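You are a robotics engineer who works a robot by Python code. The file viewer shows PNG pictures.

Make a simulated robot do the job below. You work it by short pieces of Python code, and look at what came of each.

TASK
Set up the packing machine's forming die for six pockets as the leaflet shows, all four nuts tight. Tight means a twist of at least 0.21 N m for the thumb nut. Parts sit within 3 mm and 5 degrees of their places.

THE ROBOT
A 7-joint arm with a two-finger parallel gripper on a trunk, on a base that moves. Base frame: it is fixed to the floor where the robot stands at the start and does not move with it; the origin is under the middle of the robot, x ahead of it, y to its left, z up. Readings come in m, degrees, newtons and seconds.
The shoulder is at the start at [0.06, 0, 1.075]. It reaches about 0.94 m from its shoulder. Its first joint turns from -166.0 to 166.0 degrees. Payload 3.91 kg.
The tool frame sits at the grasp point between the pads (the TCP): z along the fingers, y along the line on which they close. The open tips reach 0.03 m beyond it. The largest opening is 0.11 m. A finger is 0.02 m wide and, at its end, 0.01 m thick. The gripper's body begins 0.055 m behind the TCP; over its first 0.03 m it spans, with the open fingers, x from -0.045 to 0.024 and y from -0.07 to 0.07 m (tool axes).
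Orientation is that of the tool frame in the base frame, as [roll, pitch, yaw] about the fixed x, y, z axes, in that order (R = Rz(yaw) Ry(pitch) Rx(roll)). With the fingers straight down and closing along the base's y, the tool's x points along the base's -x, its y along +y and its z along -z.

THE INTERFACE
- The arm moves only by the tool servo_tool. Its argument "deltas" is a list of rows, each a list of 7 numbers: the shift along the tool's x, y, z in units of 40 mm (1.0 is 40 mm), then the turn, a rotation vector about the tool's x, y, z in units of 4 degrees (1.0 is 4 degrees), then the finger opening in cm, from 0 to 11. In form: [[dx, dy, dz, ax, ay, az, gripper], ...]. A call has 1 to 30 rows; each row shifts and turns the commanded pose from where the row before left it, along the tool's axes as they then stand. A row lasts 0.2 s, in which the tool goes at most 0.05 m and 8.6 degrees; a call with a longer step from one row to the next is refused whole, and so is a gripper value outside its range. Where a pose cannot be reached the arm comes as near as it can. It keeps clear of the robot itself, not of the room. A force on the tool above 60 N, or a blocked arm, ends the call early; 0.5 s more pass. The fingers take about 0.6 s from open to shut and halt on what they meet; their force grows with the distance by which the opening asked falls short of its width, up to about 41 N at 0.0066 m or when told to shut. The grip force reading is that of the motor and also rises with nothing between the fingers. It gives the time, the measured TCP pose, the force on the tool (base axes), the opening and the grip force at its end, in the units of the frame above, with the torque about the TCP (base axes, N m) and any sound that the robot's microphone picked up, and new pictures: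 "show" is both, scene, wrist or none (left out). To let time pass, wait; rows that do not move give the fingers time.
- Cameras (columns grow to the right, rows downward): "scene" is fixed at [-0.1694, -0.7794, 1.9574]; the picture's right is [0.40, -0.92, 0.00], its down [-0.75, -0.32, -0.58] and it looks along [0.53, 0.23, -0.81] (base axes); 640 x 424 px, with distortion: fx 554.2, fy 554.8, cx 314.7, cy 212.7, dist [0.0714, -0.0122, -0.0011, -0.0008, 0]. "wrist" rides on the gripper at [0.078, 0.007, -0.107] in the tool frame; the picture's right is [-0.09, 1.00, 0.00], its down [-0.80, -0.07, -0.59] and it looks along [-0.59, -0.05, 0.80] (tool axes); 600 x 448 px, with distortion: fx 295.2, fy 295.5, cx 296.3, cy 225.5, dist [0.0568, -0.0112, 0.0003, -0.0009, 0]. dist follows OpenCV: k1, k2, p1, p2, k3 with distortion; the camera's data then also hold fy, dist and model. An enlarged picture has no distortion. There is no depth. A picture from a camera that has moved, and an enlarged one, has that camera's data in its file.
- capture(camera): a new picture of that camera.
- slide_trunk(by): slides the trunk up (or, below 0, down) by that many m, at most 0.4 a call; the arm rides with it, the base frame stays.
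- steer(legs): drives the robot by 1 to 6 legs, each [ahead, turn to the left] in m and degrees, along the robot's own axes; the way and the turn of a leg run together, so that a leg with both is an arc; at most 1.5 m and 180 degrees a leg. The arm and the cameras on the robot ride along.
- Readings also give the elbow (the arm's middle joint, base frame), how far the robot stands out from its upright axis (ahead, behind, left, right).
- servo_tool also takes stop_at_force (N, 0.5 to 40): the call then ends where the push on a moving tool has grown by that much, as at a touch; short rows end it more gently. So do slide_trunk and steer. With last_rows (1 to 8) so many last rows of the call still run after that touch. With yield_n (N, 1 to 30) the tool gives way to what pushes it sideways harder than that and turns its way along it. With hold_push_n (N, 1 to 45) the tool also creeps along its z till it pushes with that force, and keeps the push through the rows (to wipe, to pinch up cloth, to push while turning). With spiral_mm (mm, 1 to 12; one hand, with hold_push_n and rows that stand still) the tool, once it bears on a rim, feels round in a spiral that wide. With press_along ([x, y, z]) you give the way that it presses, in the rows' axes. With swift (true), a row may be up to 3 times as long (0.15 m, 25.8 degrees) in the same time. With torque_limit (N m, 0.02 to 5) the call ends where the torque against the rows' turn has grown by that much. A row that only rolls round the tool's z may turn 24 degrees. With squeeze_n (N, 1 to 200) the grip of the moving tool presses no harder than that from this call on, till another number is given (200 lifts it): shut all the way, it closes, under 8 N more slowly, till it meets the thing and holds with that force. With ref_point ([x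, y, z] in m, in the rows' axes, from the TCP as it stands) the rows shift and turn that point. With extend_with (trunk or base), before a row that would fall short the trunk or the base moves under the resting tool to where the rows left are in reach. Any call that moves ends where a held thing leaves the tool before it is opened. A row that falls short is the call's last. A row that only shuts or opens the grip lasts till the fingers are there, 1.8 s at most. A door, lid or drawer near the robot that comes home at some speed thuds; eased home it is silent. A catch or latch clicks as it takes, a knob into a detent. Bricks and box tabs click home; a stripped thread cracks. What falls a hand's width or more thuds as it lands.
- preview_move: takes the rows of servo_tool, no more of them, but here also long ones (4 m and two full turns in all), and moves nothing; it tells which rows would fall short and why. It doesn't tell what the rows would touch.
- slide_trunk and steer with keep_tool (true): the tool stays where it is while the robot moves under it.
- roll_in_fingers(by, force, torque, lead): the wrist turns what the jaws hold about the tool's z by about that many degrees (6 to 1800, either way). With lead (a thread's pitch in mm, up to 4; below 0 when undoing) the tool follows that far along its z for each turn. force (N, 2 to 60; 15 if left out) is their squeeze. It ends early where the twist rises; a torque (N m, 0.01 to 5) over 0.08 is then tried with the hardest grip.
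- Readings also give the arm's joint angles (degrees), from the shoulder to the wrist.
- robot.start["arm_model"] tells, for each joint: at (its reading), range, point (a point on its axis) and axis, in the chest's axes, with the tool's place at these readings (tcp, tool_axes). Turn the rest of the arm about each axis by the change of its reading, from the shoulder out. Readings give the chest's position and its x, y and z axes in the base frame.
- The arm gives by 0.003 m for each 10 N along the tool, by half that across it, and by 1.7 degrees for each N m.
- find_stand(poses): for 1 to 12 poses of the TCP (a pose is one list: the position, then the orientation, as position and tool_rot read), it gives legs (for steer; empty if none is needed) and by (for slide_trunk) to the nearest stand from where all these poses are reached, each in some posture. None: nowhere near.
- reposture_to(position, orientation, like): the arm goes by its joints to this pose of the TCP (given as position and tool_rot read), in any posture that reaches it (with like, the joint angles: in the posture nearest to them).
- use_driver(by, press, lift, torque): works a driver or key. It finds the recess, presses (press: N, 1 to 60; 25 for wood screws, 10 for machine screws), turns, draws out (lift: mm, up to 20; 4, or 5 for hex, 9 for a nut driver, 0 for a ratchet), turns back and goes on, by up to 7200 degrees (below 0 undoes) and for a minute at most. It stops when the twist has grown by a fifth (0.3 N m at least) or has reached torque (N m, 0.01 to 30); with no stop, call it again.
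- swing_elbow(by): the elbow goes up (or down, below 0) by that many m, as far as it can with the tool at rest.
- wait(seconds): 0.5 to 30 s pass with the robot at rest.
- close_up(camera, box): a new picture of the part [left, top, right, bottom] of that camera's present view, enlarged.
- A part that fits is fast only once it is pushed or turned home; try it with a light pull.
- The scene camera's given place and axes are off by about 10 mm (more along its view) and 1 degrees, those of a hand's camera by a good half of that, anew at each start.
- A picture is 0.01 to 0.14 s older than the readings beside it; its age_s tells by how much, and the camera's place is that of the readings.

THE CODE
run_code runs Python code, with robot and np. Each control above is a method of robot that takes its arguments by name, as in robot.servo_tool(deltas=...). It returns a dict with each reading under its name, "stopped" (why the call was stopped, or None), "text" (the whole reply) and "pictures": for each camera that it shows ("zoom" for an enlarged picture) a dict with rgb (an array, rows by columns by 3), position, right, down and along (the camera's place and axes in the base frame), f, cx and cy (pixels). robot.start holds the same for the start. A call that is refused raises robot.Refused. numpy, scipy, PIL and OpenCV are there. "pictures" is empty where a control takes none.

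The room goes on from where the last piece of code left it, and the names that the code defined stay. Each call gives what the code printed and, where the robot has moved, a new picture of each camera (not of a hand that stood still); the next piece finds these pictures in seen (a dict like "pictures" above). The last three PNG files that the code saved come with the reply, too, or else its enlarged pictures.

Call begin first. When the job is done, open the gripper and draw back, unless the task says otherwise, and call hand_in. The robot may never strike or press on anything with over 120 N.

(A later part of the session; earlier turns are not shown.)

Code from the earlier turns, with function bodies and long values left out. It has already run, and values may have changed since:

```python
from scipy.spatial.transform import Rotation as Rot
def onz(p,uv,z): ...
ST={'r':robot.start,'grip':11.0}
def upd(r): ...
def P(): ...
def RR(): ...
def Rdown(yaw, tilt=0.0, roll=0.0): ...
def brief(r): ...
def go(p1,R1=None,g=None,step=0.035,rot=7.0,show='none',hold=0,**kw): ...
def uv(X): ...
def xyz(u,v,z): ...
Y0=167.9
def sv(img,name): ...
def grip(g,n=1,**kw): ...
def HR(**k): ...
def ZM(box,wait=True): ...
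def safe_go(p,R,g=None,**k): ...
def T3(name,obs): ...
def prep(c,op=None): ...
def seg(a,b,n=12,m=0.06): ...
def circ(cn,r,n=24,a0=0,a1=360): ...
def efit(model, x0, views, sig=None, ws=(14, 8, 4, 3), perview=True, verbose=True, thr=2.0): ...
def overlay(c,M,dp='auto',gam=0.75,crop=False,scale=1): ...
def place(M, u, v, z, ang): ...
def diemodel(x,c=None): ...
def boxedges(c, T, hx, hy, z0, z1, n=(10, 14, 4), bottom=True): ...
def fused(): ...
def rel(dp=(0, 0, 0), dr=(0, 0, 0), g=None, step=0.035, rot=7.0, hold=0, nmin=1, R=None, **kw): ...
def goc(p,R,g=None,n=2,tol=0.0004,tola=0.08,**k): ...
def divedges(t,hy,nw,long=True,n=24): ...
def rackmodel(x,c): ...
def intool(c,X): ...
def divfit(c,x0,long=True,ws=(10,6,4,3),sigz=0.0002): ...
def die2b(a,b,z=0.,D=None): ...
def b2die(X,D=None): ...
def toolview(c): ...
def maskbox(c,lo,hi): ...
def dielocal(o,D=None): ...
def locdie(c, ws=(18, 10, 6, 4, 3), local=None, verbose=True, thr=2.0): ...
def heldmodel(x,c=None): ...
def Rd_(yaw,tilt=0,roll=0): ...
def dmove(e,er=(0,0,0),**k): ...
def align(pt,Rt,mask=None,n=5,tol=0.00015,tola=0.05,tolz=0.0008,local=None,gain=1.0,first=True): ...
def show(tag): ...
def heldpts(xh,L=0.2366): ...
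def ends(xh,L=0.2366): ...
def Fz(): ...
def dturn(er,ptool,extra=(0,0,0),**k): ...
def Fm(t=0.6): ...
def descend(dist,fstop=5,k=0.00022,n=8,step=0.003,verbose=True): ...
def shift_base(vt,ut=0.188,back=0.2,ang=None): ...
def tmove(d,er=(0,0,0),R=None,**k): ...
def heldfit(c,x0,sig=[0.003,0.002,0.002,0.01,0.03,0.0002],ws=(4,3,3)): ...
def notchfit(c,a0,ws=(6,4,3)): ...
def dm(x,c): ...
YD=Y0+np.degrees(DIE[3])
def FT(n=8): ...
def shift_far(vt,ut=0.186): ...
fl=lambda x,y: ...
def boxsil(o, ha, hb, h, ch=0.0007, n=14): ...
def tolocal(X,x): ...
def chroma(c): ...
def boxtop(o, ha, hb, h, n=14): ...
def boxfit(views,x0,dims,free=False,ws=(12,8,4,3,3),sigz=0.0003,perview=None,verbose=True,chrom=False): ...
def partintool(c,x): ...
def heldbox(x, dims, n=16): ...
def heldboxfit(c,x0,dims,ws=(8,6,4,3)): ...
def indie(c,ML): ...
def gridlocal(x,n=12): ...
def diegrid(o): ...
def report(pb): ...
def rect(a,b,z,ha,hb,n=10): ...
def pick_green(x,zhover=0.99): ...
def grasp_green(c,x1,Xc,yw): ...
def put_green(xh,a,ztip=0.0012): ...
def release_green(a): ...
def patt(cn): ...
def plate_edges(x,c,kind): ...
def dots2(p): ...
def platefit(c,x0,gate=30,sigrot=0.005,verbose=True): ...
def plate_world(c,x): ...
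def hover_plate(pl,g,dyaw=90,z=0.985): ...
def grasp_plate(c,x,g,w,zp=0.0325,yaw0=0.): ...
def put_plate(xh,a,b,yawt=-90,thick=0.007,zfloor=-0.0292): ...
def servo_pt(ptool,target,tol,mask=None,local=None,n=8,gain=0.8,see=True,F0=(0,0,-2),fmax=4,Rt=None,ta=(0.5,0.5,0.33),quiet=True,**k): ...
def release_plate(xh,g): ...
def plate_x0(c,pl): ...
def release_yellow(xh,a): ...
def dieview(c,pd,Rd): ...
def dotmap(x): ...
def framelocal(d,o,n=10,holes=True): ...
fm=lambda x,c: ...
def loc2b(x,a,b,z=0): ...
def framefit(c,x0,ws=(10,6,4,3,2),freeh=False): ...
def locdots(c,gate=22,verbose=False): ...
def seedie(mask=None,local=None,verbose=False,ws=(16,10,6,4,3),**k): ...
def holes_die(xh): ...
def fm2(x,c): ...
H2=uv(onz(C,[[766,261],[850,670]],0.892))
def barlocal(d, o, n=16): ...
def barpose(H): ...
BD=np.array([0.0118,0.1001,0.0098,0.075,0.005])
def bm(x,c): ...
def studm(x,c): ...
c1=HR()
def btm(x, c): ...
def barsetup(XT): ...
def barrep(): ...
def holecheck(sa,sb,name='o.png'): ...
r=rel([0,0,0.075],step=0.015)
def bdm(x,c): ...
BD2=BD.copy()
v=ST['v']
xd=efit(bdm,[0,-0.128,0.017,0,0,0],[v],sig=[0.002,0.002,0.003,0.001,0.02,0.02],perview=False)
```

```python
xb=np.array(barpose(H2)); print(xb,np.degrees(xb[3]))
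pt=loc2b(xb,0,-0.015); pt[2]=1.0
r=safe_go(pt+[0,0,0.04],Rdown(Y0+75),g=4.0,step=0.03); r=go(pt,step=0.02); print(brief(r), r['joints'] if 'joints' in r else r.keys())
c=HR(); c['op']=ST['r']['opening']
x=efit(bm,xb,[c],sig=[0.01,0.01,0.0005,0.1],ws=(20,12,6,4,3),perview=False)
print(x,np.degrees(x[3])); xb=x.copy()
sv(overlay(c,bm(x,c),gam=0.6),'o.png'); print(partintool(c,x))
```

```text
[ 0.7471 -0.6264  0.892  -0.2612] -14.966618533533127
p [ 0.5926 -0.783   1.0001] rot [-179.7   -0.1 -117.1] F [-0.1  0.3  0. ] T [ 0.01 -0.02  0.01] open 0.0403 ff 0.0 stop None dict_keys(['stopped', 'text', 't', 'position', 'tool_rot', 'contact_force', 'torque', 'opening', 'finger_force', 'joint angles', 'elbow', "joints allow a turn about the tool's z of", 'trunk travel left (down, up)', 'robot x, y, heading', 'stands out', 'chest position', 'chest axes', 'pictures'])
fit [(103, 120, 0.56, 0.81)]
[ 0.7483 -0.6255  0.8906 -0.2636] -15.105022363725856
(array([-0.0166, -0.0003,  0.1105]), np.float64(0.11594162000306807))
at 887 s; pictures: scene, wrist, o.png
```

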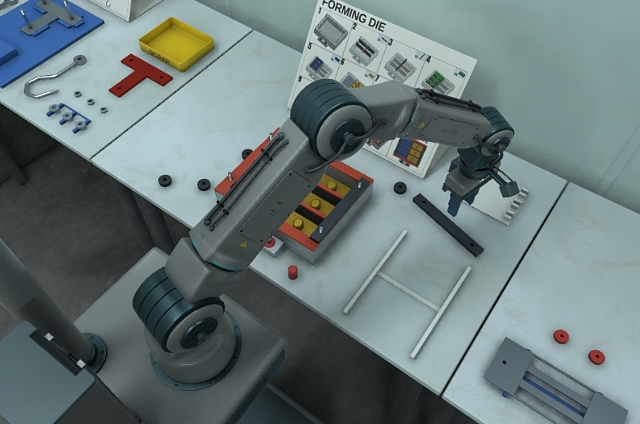

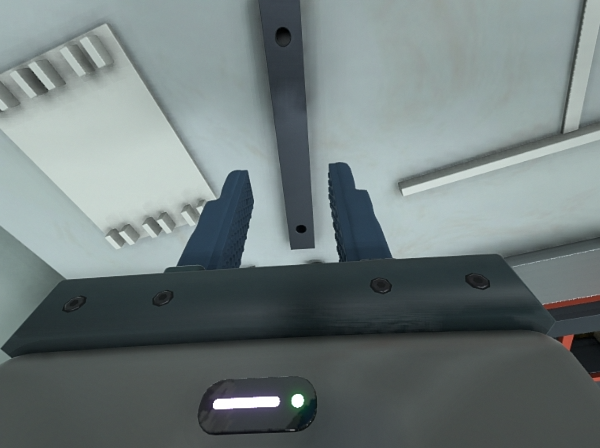

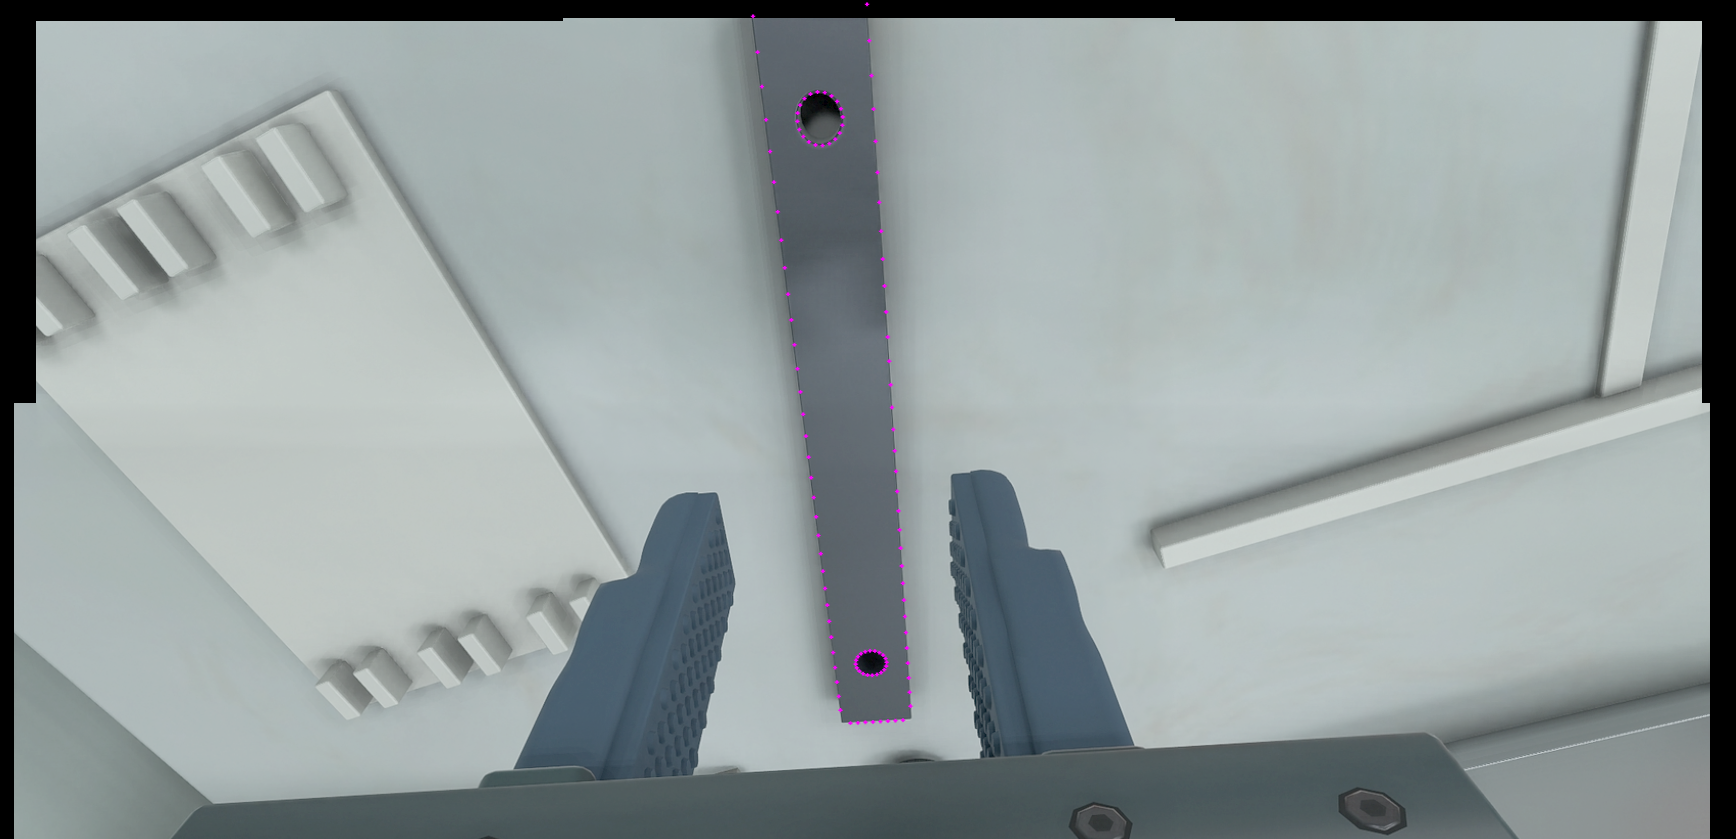

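```python
r=tmove([-0.0016,0.0,0.065],[0,0,0.1],R=c['R'],step=0.02); print(brief(r))
c=HR(); c['op']=ST['r']['opening']
x=efit(bm,xb,[c],sig=[0.01,0.01,0.0005,0.1],ws=(20,12,6,4,3),perview=False); xb=x.copy()
Xc,an=partintool(c,x); print(Xc,an)
assert abs(Xc[1])<0.004 and abs(an)<2
r=tmove([Xc[0]+0.015,Xc[1],0.014],[0,0,an],R=c['R'],step=0.01); print(brief(r))
r=rel([0,0,-0.016],step=0.002,stop_at_force=3); print(brief(r))
assert r['stopped']
r=rel([0,0,0.0018]); print(brief(r))
r=grip(0,1); r=upd(robot.wait(seconds=0.5)); print(brief(r))
r=rel([0,0,0.012],step=0.004); r=upd(robot.wait(seconds=1)); print(brief(r))
c=HR(); c['op']=ST['r']['opening']; t=toolview(c)
xt=efit(btm,[-0.015,0,0.021,0,0,0],[t],sig=[0.005,0.002,0.003,0.001,0.03,0.02],ws=(14,8,4,3),perview=False); print(xt[:3]*1000,np.degrees(xt[3:]))
sv(overlay(t,btm(xt,t),gam=0.6),'o.png')
```

```text
p [ 0.5929 -0.7836  0.9343] rot [-179.7   -0.1 -117.1] F [0.  0.6 0. ] T [ 0.03 -0.01  0.02] open 0.0403 ff 0.0 stop None
fit [(64, 120, 0.2, 0.92)]
[-0.0156 -0.0002  0.0421] 0.06866497846055347
p [ 0.5944 -0.7822  0.9202] rot [-179.7   -0.1 -117.1] F [-0.1  0.4  0. ] T [-0.02  0.    0.01] open 0.0403 ff 0.1 stop None
p [ 0.5934 -0.7824  0.9085] rot [-179.7   -0.1 -117.1] F [-1.   1.   0.3] T [-0.01  0.03  0.02] open 0.0403 ff 0.0 stop stopped in row 8: the force on the tool changed by as much as was asked; the commanded pose now lies on the row's line, as far along as the tool got
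p [ 0.5945 -0.7823  0.9123] rot [-179.7   -0.1 -117.1] F [ 0.3  0.5 -0.6] T [-0.02 -0.01 -0.04] open 0.0403 ff 0.0 stop None
p [ 0.5935 -0.7819  0.9118] rot [-179.7   -0.1 -117.1] F [-1.2  1.   1.3] T [ 0.14 -0.07  0.  ] open 0.0235 ff 40.9 stop None
p [ 0.5926 -0.7807  0.9246] rot [-179.7   -0.2 -117.1] F [-0.1 -1.2 -1.2] T [-0.01  0.02  0.  ] open 0.0235 ff 41.2 stop None
fit [(45, 120, 0.16, 0.82)]
[-15.3039  -0.008   20.6223] [-0.0017  0.442   0.1678]
at 896 s; pictures: scene, wrist, o.png
```

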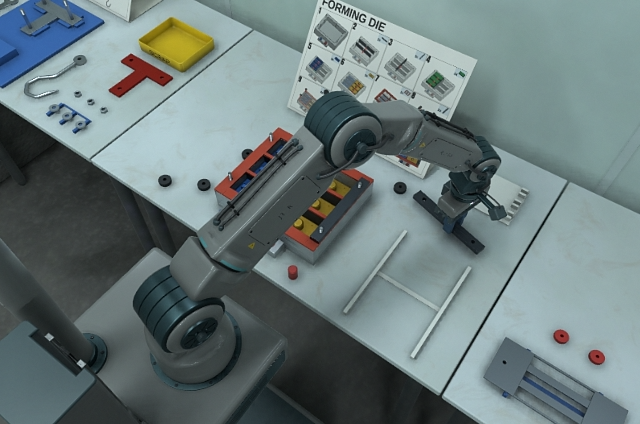

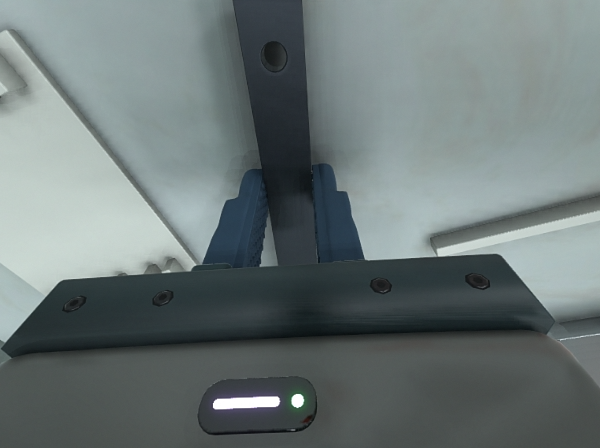

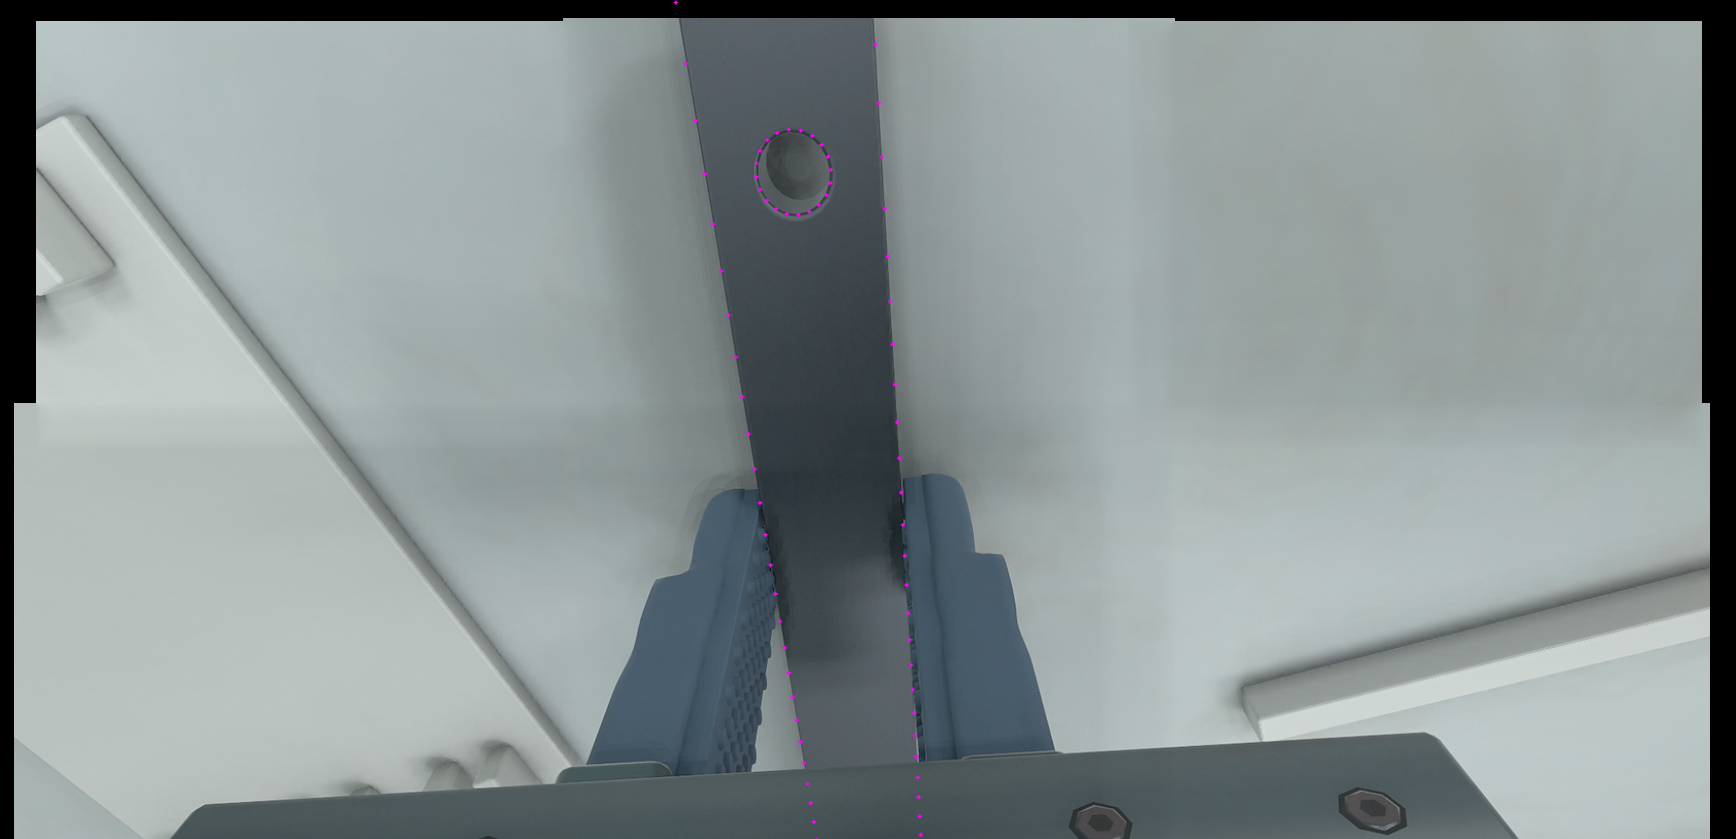

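```python
XT=xt.copy(); Rb,pb,Rt=barsetup(XT)
r=rel([0,0,1.04-P()[2]],step=0.02)
r=safe_go(xyz(0.62,-0.60,1.04),RR(),step=0.025)
r=safe_go(xyz(0.585,-0.45,1.04),Rdown(YD),step=0.025,rot=5)
r=safe_go(die2b(-0.015,0.128,0.10),Rdown(YD),step=0.025)
r=safe_go(die2b(-0.015,0.128,0.080),Rdown(YD),step=0.012); r=upd(robot.wait(seconds=0.5)); print(brief(r))
pd,Rd=seedie(None,'dots',True)
t=toolview(ST['c']); xt=efit(btm,XT,[t],sig=[0.005,0.002,0.003,0.001,0.03,0.02],ws=(8,4,3),perview=False); print(xt[:3]*1000,np.degrees(xt[3:]))
ok=servo_pt(pb,[0,0.128,0.0325],[0.0005,0.0005,0.001],local='dots',Rt=Rt,ta=(0.6,0.5,0.33),see=False,n=8,quiet=False); barrep()
sv(ST['c']['rgb'],'w.png'); holecheck(-1,1)
```

```text
p [ 0.5343 -0.2895  1.0199] rot [179.8   0.2 168.1] F [-0.1 -0.5 -2.2] T [-0.03  0.01  0.03] open 0.0235 ff 40.8 stop None
 dots (15, 0.06) off [ 0.63 -0.11  0.  ] [ 0.01 -0.05  0.07] tool [-15.31 129.79  81.82] [179.86   0.25 179.99]
fit [(45, 120, 0.19, 0.82)]
[-15.2352   0.0561  20.3162] [-0.0022  0.4179  0.1029]
0 err [ -0.08  -1.86 -16.76] rot [-0.14  0.02  0.18] F [0.1, 0.2, -1.6] off [ 0.6 -0.1  0. ]
1 err [0.47 0.17 0.38] rot [-0.18  0.04  0.17] F [-0.3, -0.4, -2.4] off [-0.2  0.1 -1.2]
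holes(bottom) [-75.47 128.05  32.08] [ 74.53 127.6   32.17] F [-0.3, -0.4, -2.4]
at 910 s; pictures: scene, wrist, w.png, o.png
```

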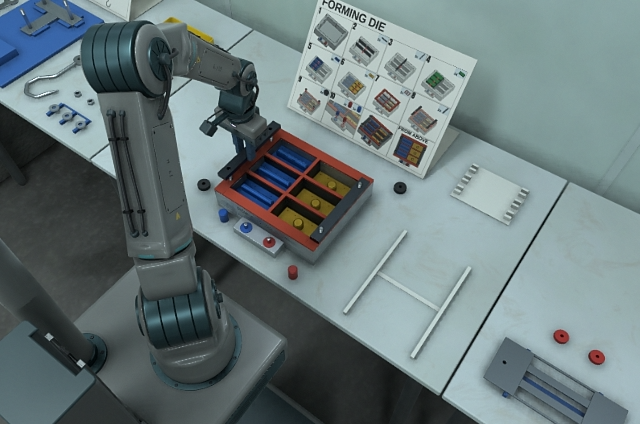

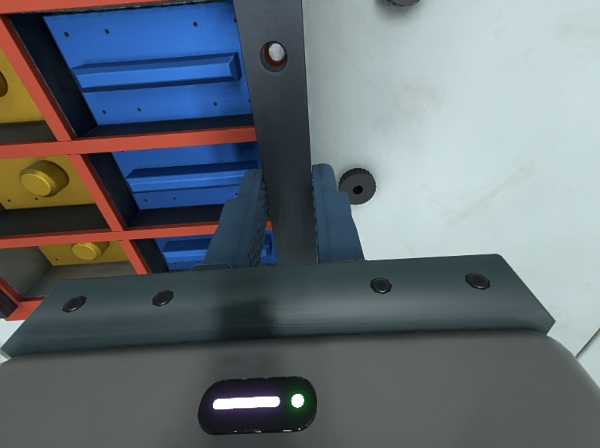

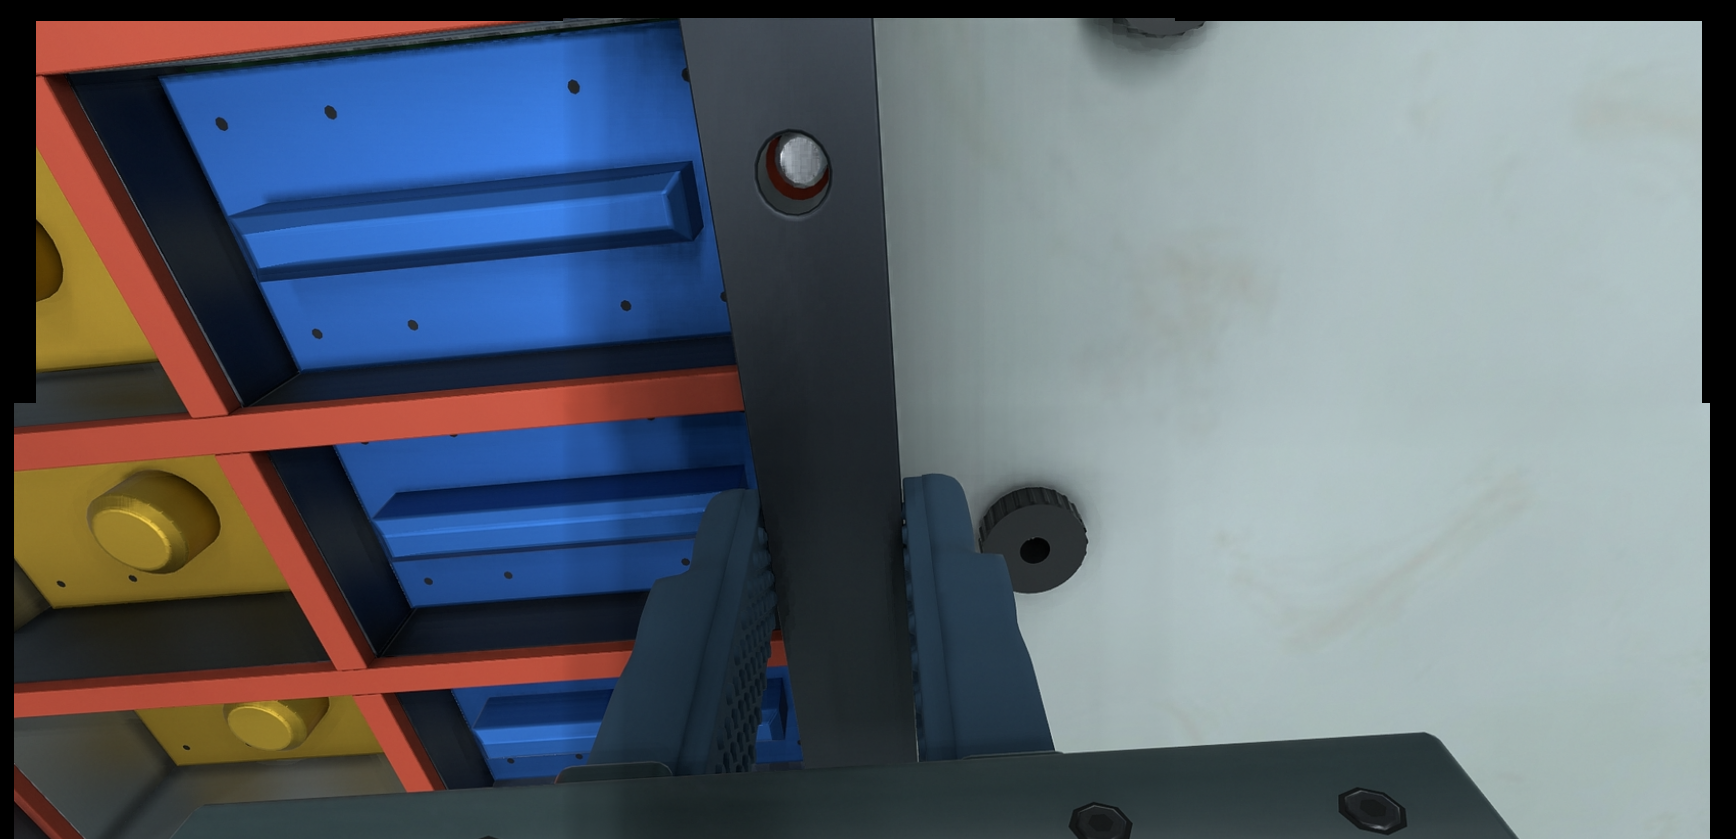

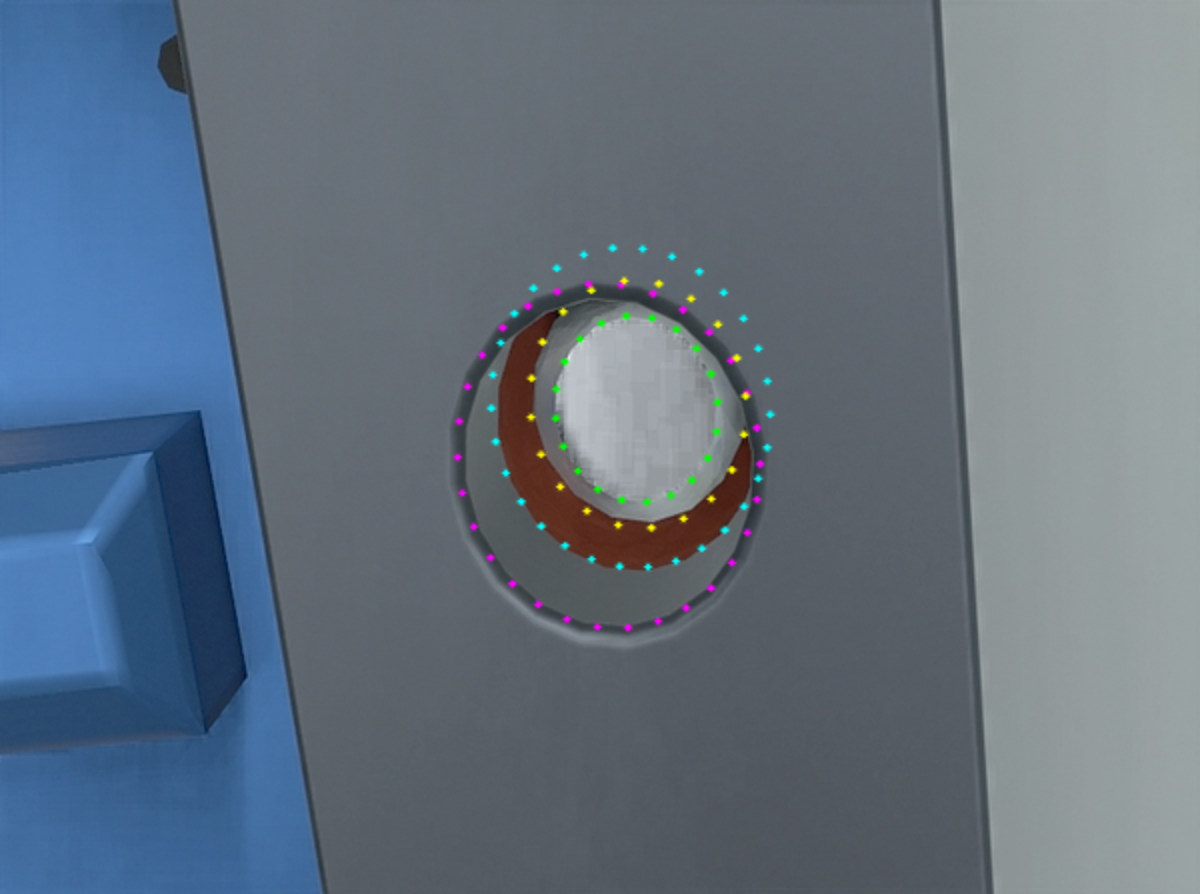

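```python
r=dmove([0.0003,0.0001,-0.012],step=0.002,stop_at_force=4); print(brief(r))
seedie(None,'dots',True); barrep()
if not r['stopped']:
    r=dmove([0,0,-0.018],step=0.002,stop_at_force=4); print(brief(r))
    seedie(None,'dots',True); barrep()
sv(ST['c']['rgb'],'w.png')
```

```text
p [ 0.5325 -0.292   0.9914] rot [179.8   0.2 168.1] F [ 0.1  0.2 -1.1] T [0.01 0.04 0.01] open 0.0235 ff 40.8 stop None
 dots (13, 0.1) off [ 0.3  -0.38 -0.29] [-0.03 -0.04  0.02] tool [-16.05 127.66  54.49] [179.86   0.22 179.98]
holes(bottom) [-75.67 127.97  21.94] [ 74.33 127.49  21.92] F [-0.5, 0.5, -1.5]
p [ 0.5352 -0.2927  0.9758] rot [179.9  -0.1 168.1] F [ 0.1  0.2 -1.4] T [ 0.01  0.03 -0.03] open 0.0235 ff 41.1 stop stopped in row 9: the force on the tool changed by as much as was asked; the commanded pose now lies on the row's line, as far along as the tool got
 dots (12, 0.03) off [ 0.16 -0.32 -0.78] [-0.02  0.01 -0.  ] tool [-14.46 128.05  38.45] [179.93  -0.12 179.99]
holes(bottom) [-74.27 128.31   6.24] [ 75.72 127.85   5.35] F [0.0, 0.3, -1.7]
at 915 s; pictures: scene, wrist, w.png
```

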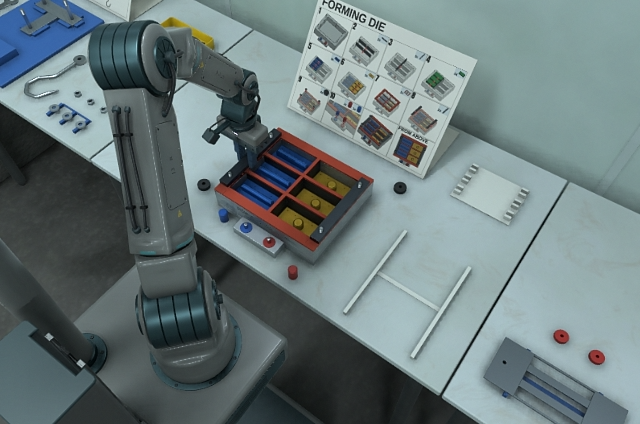

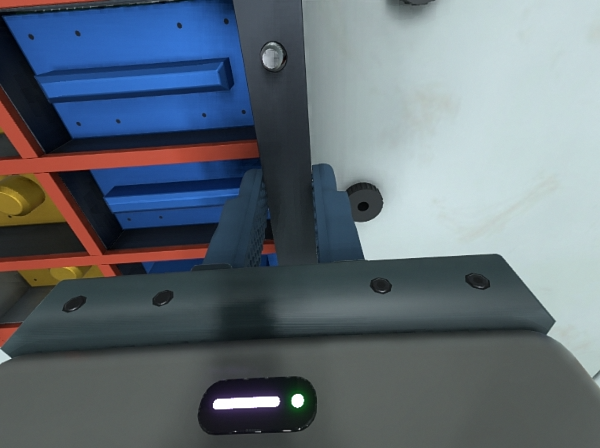

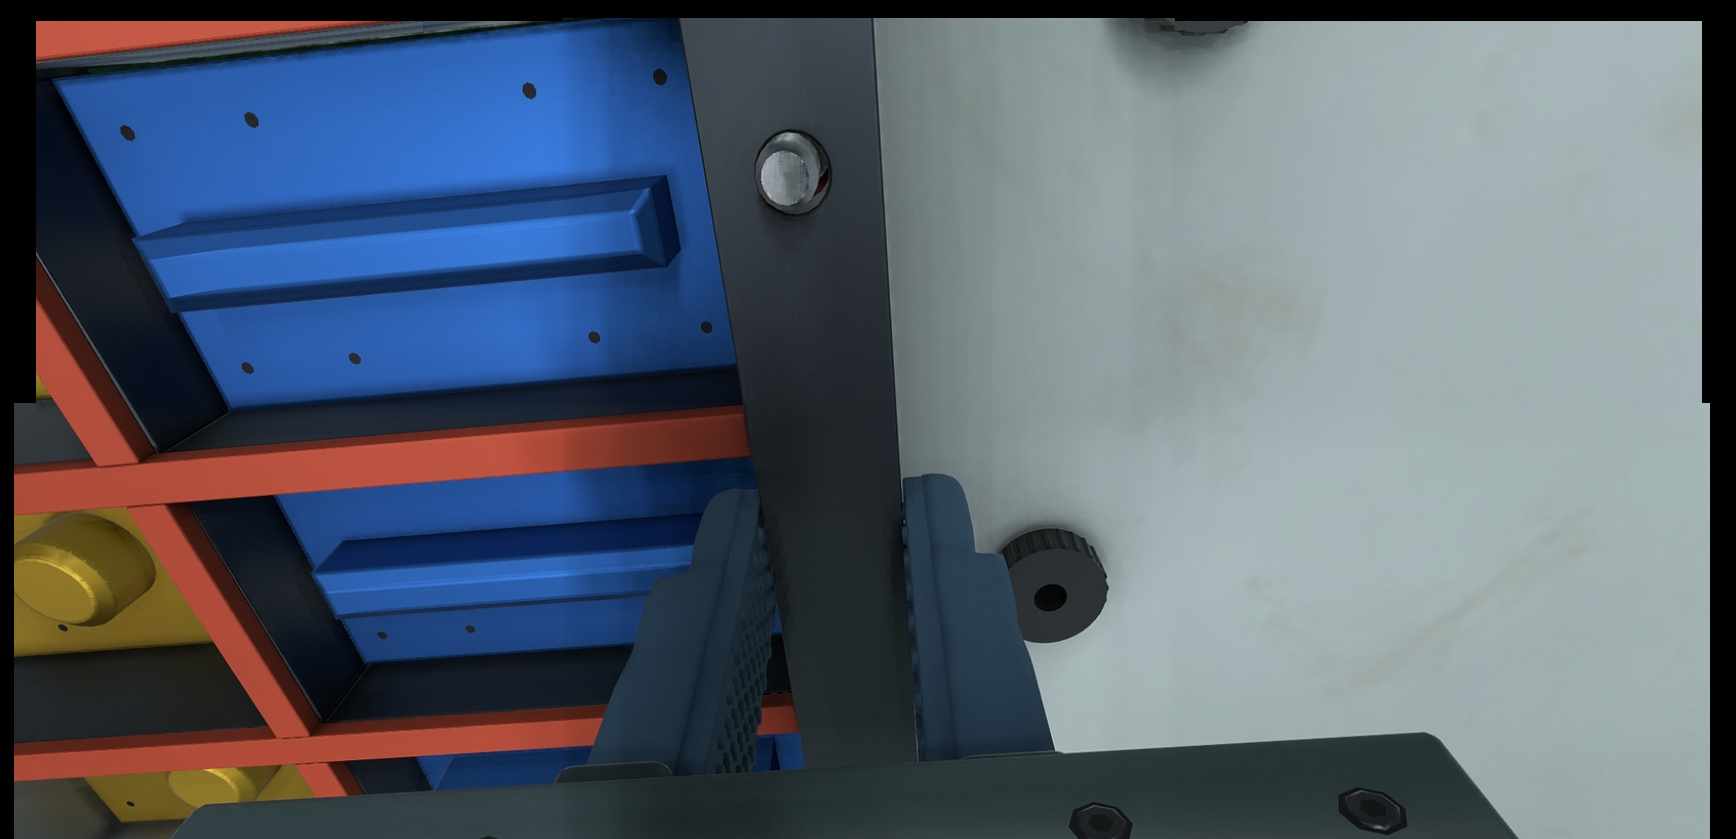

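```python
r=dmove([-0.0005,0,-0.0005],step=0.002); print(brief(r))
r=grip(3.4,3); print(brief(r))
r=rel([0,0,0.075],step=0.015); print(brief(r))
seedie(None,'dots',True)
v=ST['v']; xd=efit(bdm,[0,0.128,0.017,0,0,0],[v],sig=[0.002,0.002,0.003,0.001,0.02,0.02],perview=False); print(xd[:3]*1000,np.degrees(xd[3:]))
sv(overlay(v,bdm(xd,v),gam=0.6),'o.png'); cA=ST['c']
```

```text
p [ 0.5352 -0.2927  0.976 ] rot [179.9  -0.1 168.1] F [-0.5 -0.4 -1.2] T [-0.02  0.   -0.03] open 0.0235 ff 40.8 stop None
p [ 0.5337 -0.2922  0.9758] rot [180.   -0.1 168.1] F [-0.4 -0.8  0.1] T [0.01 0.   0.02] open 0.0343 ff 0.1 stop None
p [ 0.5342 -0.292   1.051 ] rot [179.9  -0.1 168.1] F [-0.7  0.   0.5] T [0.01 0.03 0.01] open 0.0343 ff 0.0 stop None
 dots (24, 0.05) off [ 0.72  0.45 -0.74] [ 0.03 -0.05  0.03] tool [-14.7  127.77 113.17] [179.92  -0.12 180.  ]
fit [(96, 120, 0.28, 0.64)]
[ -0.7072 128.1992  18.5287] [-0.0006 -0.9426 -0.0794]
at 919 s; pictures: scene, wrist, o.png
```

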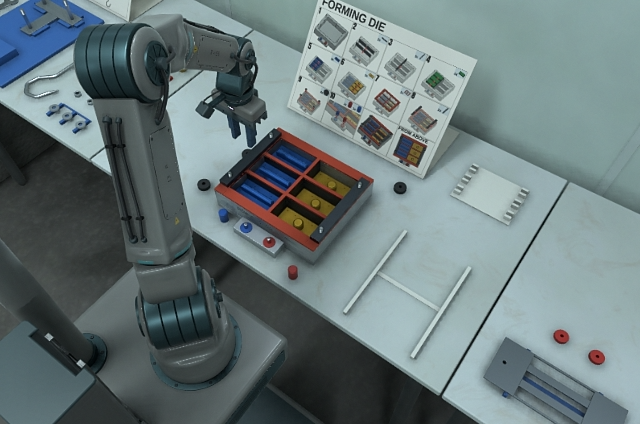

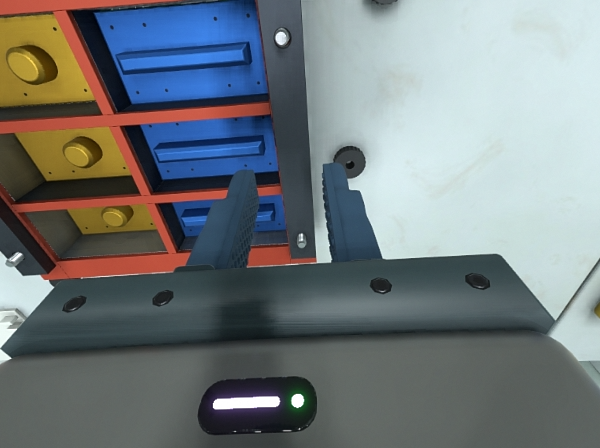

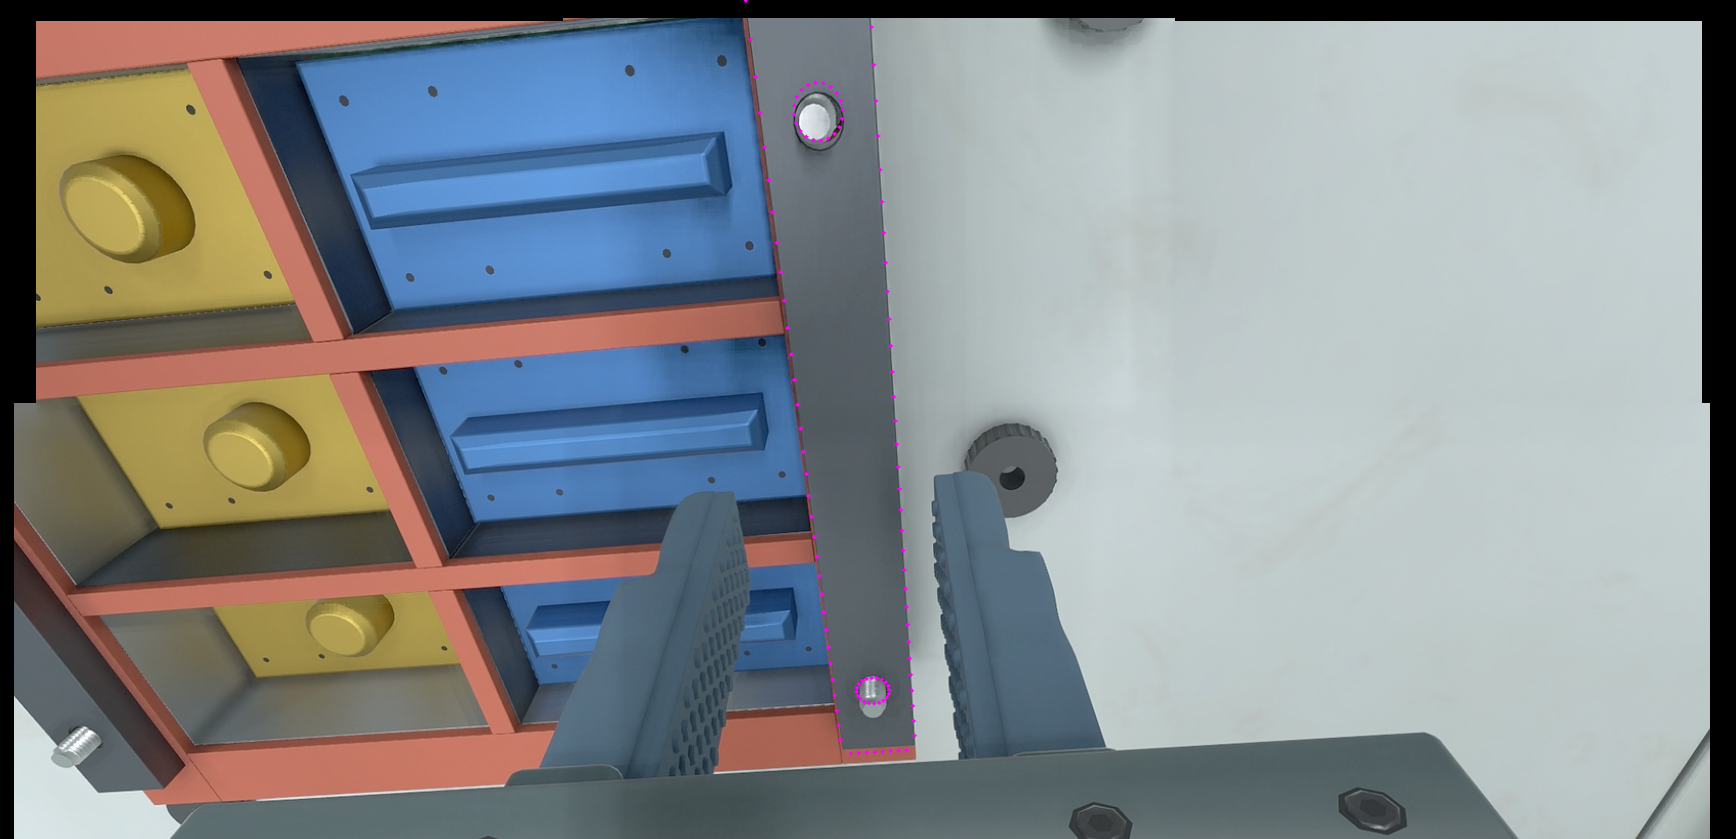

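```python
print(ST['r']["joints allow a turn about the tool's z of"],ST['r']['joint angles'])
r=safe_go(xyz(0.496,-0.10,1.05),Rdown(Y0-90),g=4.4,step=0.025); print(brief(r)); print(r["joints allow a turn about the tool's z of"],r['joint angles'])
c1=HR(); c1['op']=ST['r']['opening']
r=safe_go(xyz(0.496,-0.10,0.98),Rdown(Y0-90),step=0.02)
c2=HR(); c2['op']=ST['r']['opening']
sv(c1['rgb'],'a.png'); sv(c2['rgb'],'b.png')
```

```text
Traceback (most recent call last):
  File "code133", line 1, in <module>
    print(ST['r']["joints allow a turn about the tool's z of"],ST['r']['joint angles'])
          ~~~~~~~^^^^^^^^^^^^^^^^^^^^^^^^^^^^^^^^^^^^^^^^^^^^^
KeyError: "joints allow a turn about the tool's z of"
at 919 s; pictures: none, as the robot has not moved
```

```python
JK="joints allow a turn about the tool's z of"
r=safe_go(xyz(0.496,-0.10,1.05),Rdown(Y0-90),g=4.4,step=0.025); print(brief(r)); print(r.get(JK),r['joint angles'])
c1=HR(); c1['op']=ST['r']['opening']
r=safe_go(xyz(0.496,-0.10,0.98),Rdown(Y0-90),step=0.02)
c2=HR(); c2['op']=ST['r']['opening']
sv(c1['rgb'],'a.png'); sv(c2['rgb'],'b.png')
```

```text
p [ 0.4626 -0.2027  1.0491] rot [179.9   0.1  77.7] F [-0.8 -0.2  0.1] T [ 0.01  0.01 -0.03] open 0.0443 ff 0.0 stop None
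[100.0, -360.0] [-82.4, 26.0, -48.6, 116.2, 25.8, 48.9, 109.7]
at 924 s; pictures: scene, wrist, a.png, b.png
```

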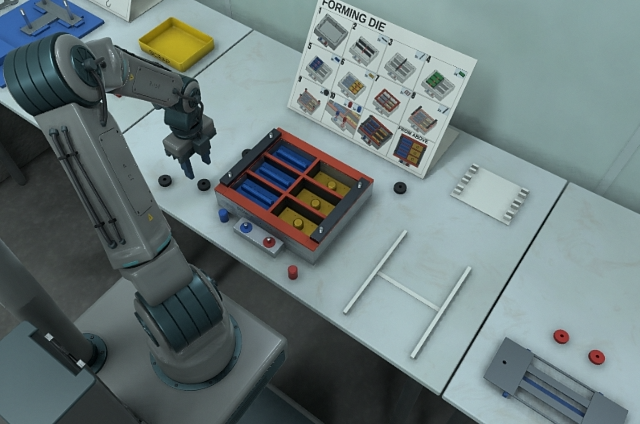

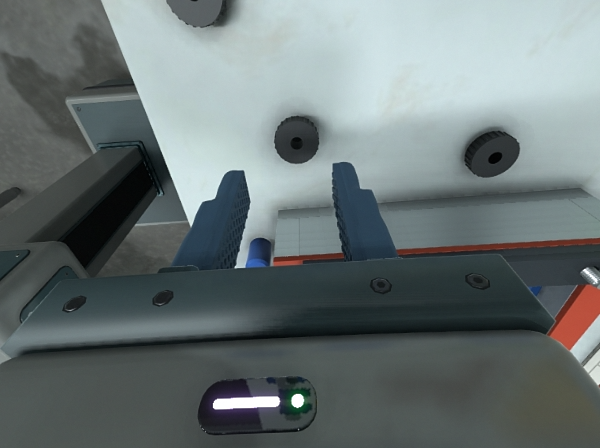

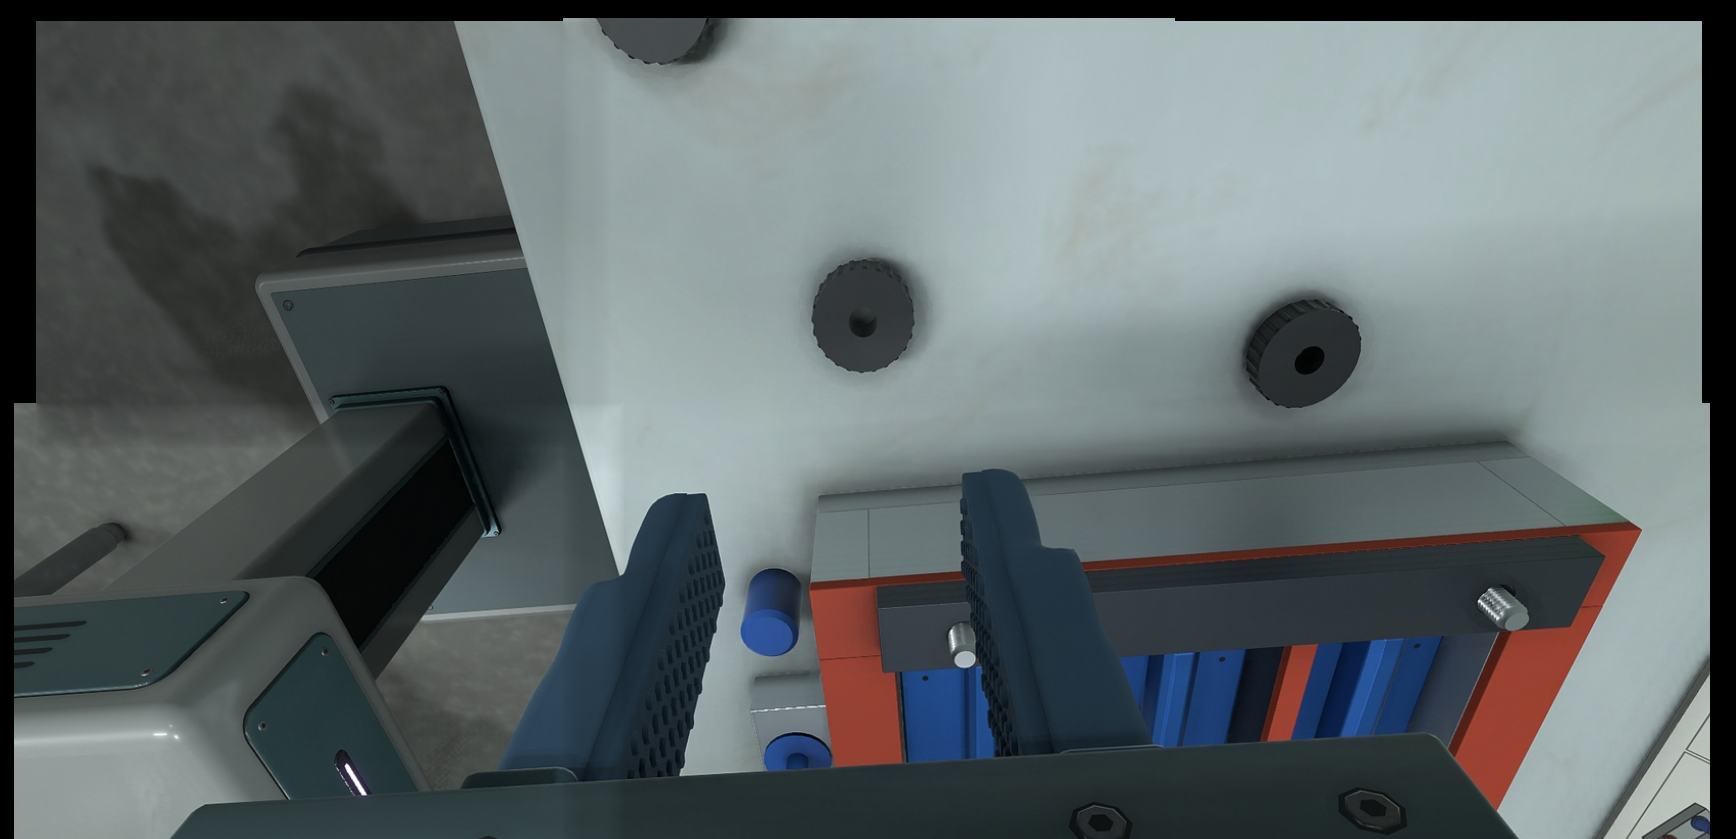

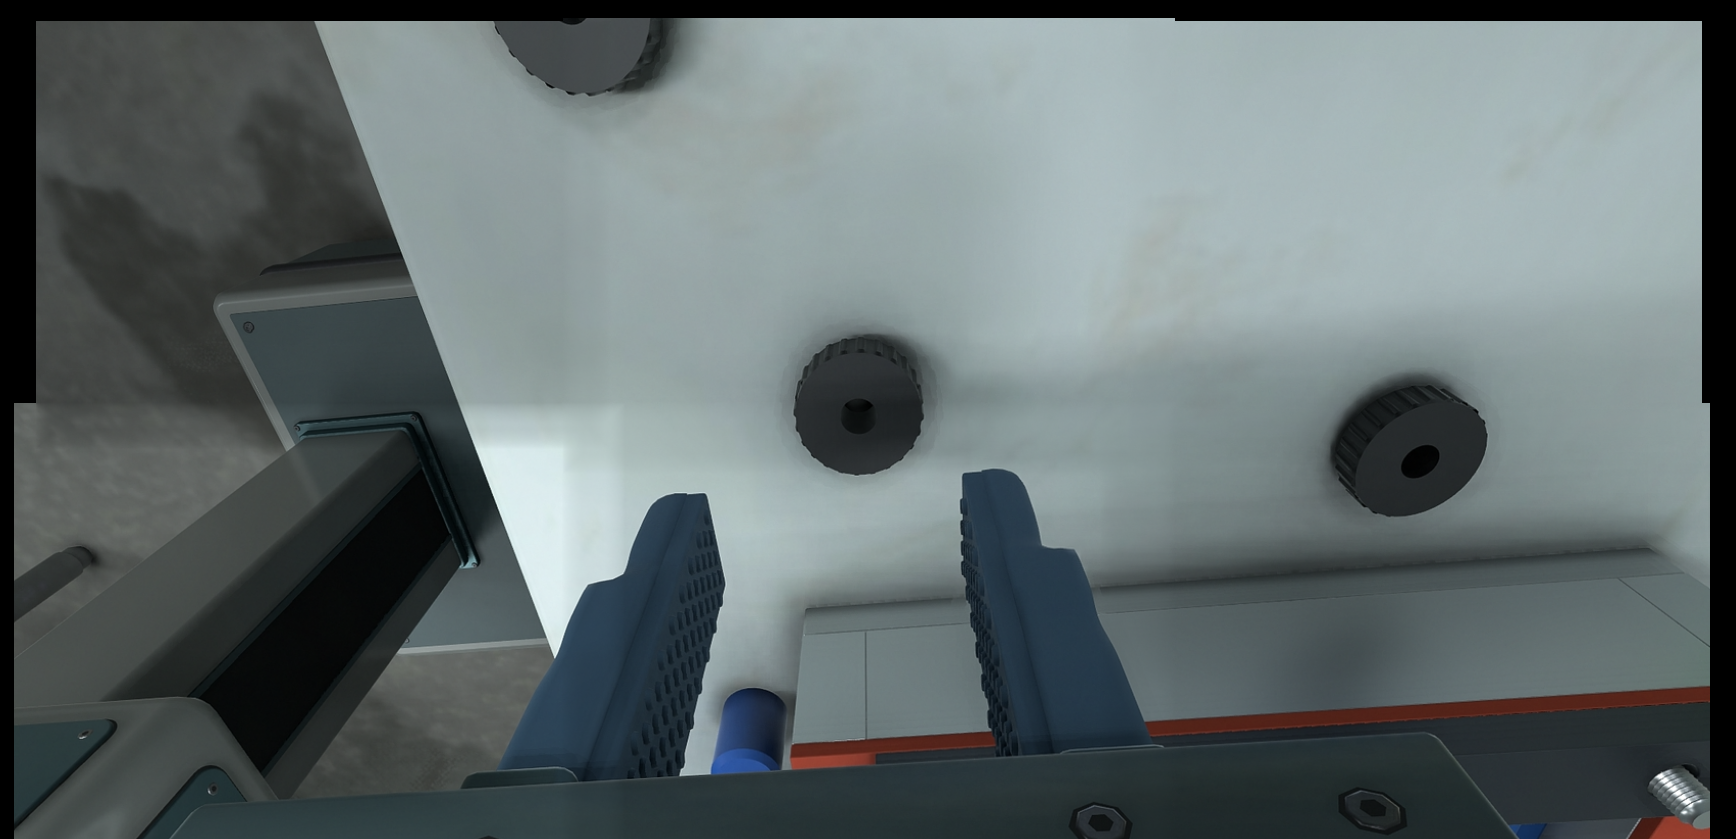

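```python
def nutlocal(d,o,full=False):
    R,rh,h=d; an=np.degrees(np.arctan2(o[1],o[0]))
    L=[circ((0,0,0),R,30,an+85,an+275),circ((0,0,0),rh,20),circ((0,0,-h),R,20,an-70,an+77)]
    if full: L.append(circ((0,0,0),R,20,an-70,an+77))
    return np.vstack(L)
def nutm(C,d,c):
    M=nutlocal(d,np.array(c['position'])-C); M[:,:3]+=C; return M
NB=T3('B',[(c1,(863,323)),(c2,(858,416))]); NA=T3('A',[(c1,(1309,360)),(c2,(1420,461))])
m2=lambda x,c: np.vstack([nutm(x[:3],x[6:9],c),nutm(x[3:6],x[6:9],c)])
x=efit(m2,[*NB,*NA,0.016,0.004,0.013],[c1,c2],sig=[0.003]*6+[0.003,0.002,0.003],ws=(8,5,3,3),thr=1.0)
print(uv(x[:3]),uv(x[3:6]),x[6:]); ND=x[6:].copy(); NB=x[:3].copy(); NA=x[3:6].copy()
sv(overlay(c2,m2(x,c2),gam=0.5,crop=True,scale=2),'o.png')
print(uv(onz(c2,[[572,8]],NB[2])))
z=ZM([555,250,600,295]); sv((255*(z['rgb']/255.)**0.7).astype(np.uint8),'z.png')
```

```text
B [ 499.678  -102.0666  887.9959] [0.0, 0.0]
A [ 636.2859 -123.5208  891.7958] [0.1, 0.1]
fit [(140, 140, 0.23, 0.95), (134, 140, 0.26, 0.92)]
[[ 0.4998 -0.1009  0.8911]] [[ 0.637  -0.1242  0.8904]] [0.0152 0.0043 0.011 ]
[[ 0.4537 -0.0188  0.8911]]
at 924 s; pictures: scene, wrist, o.png, z.png
```

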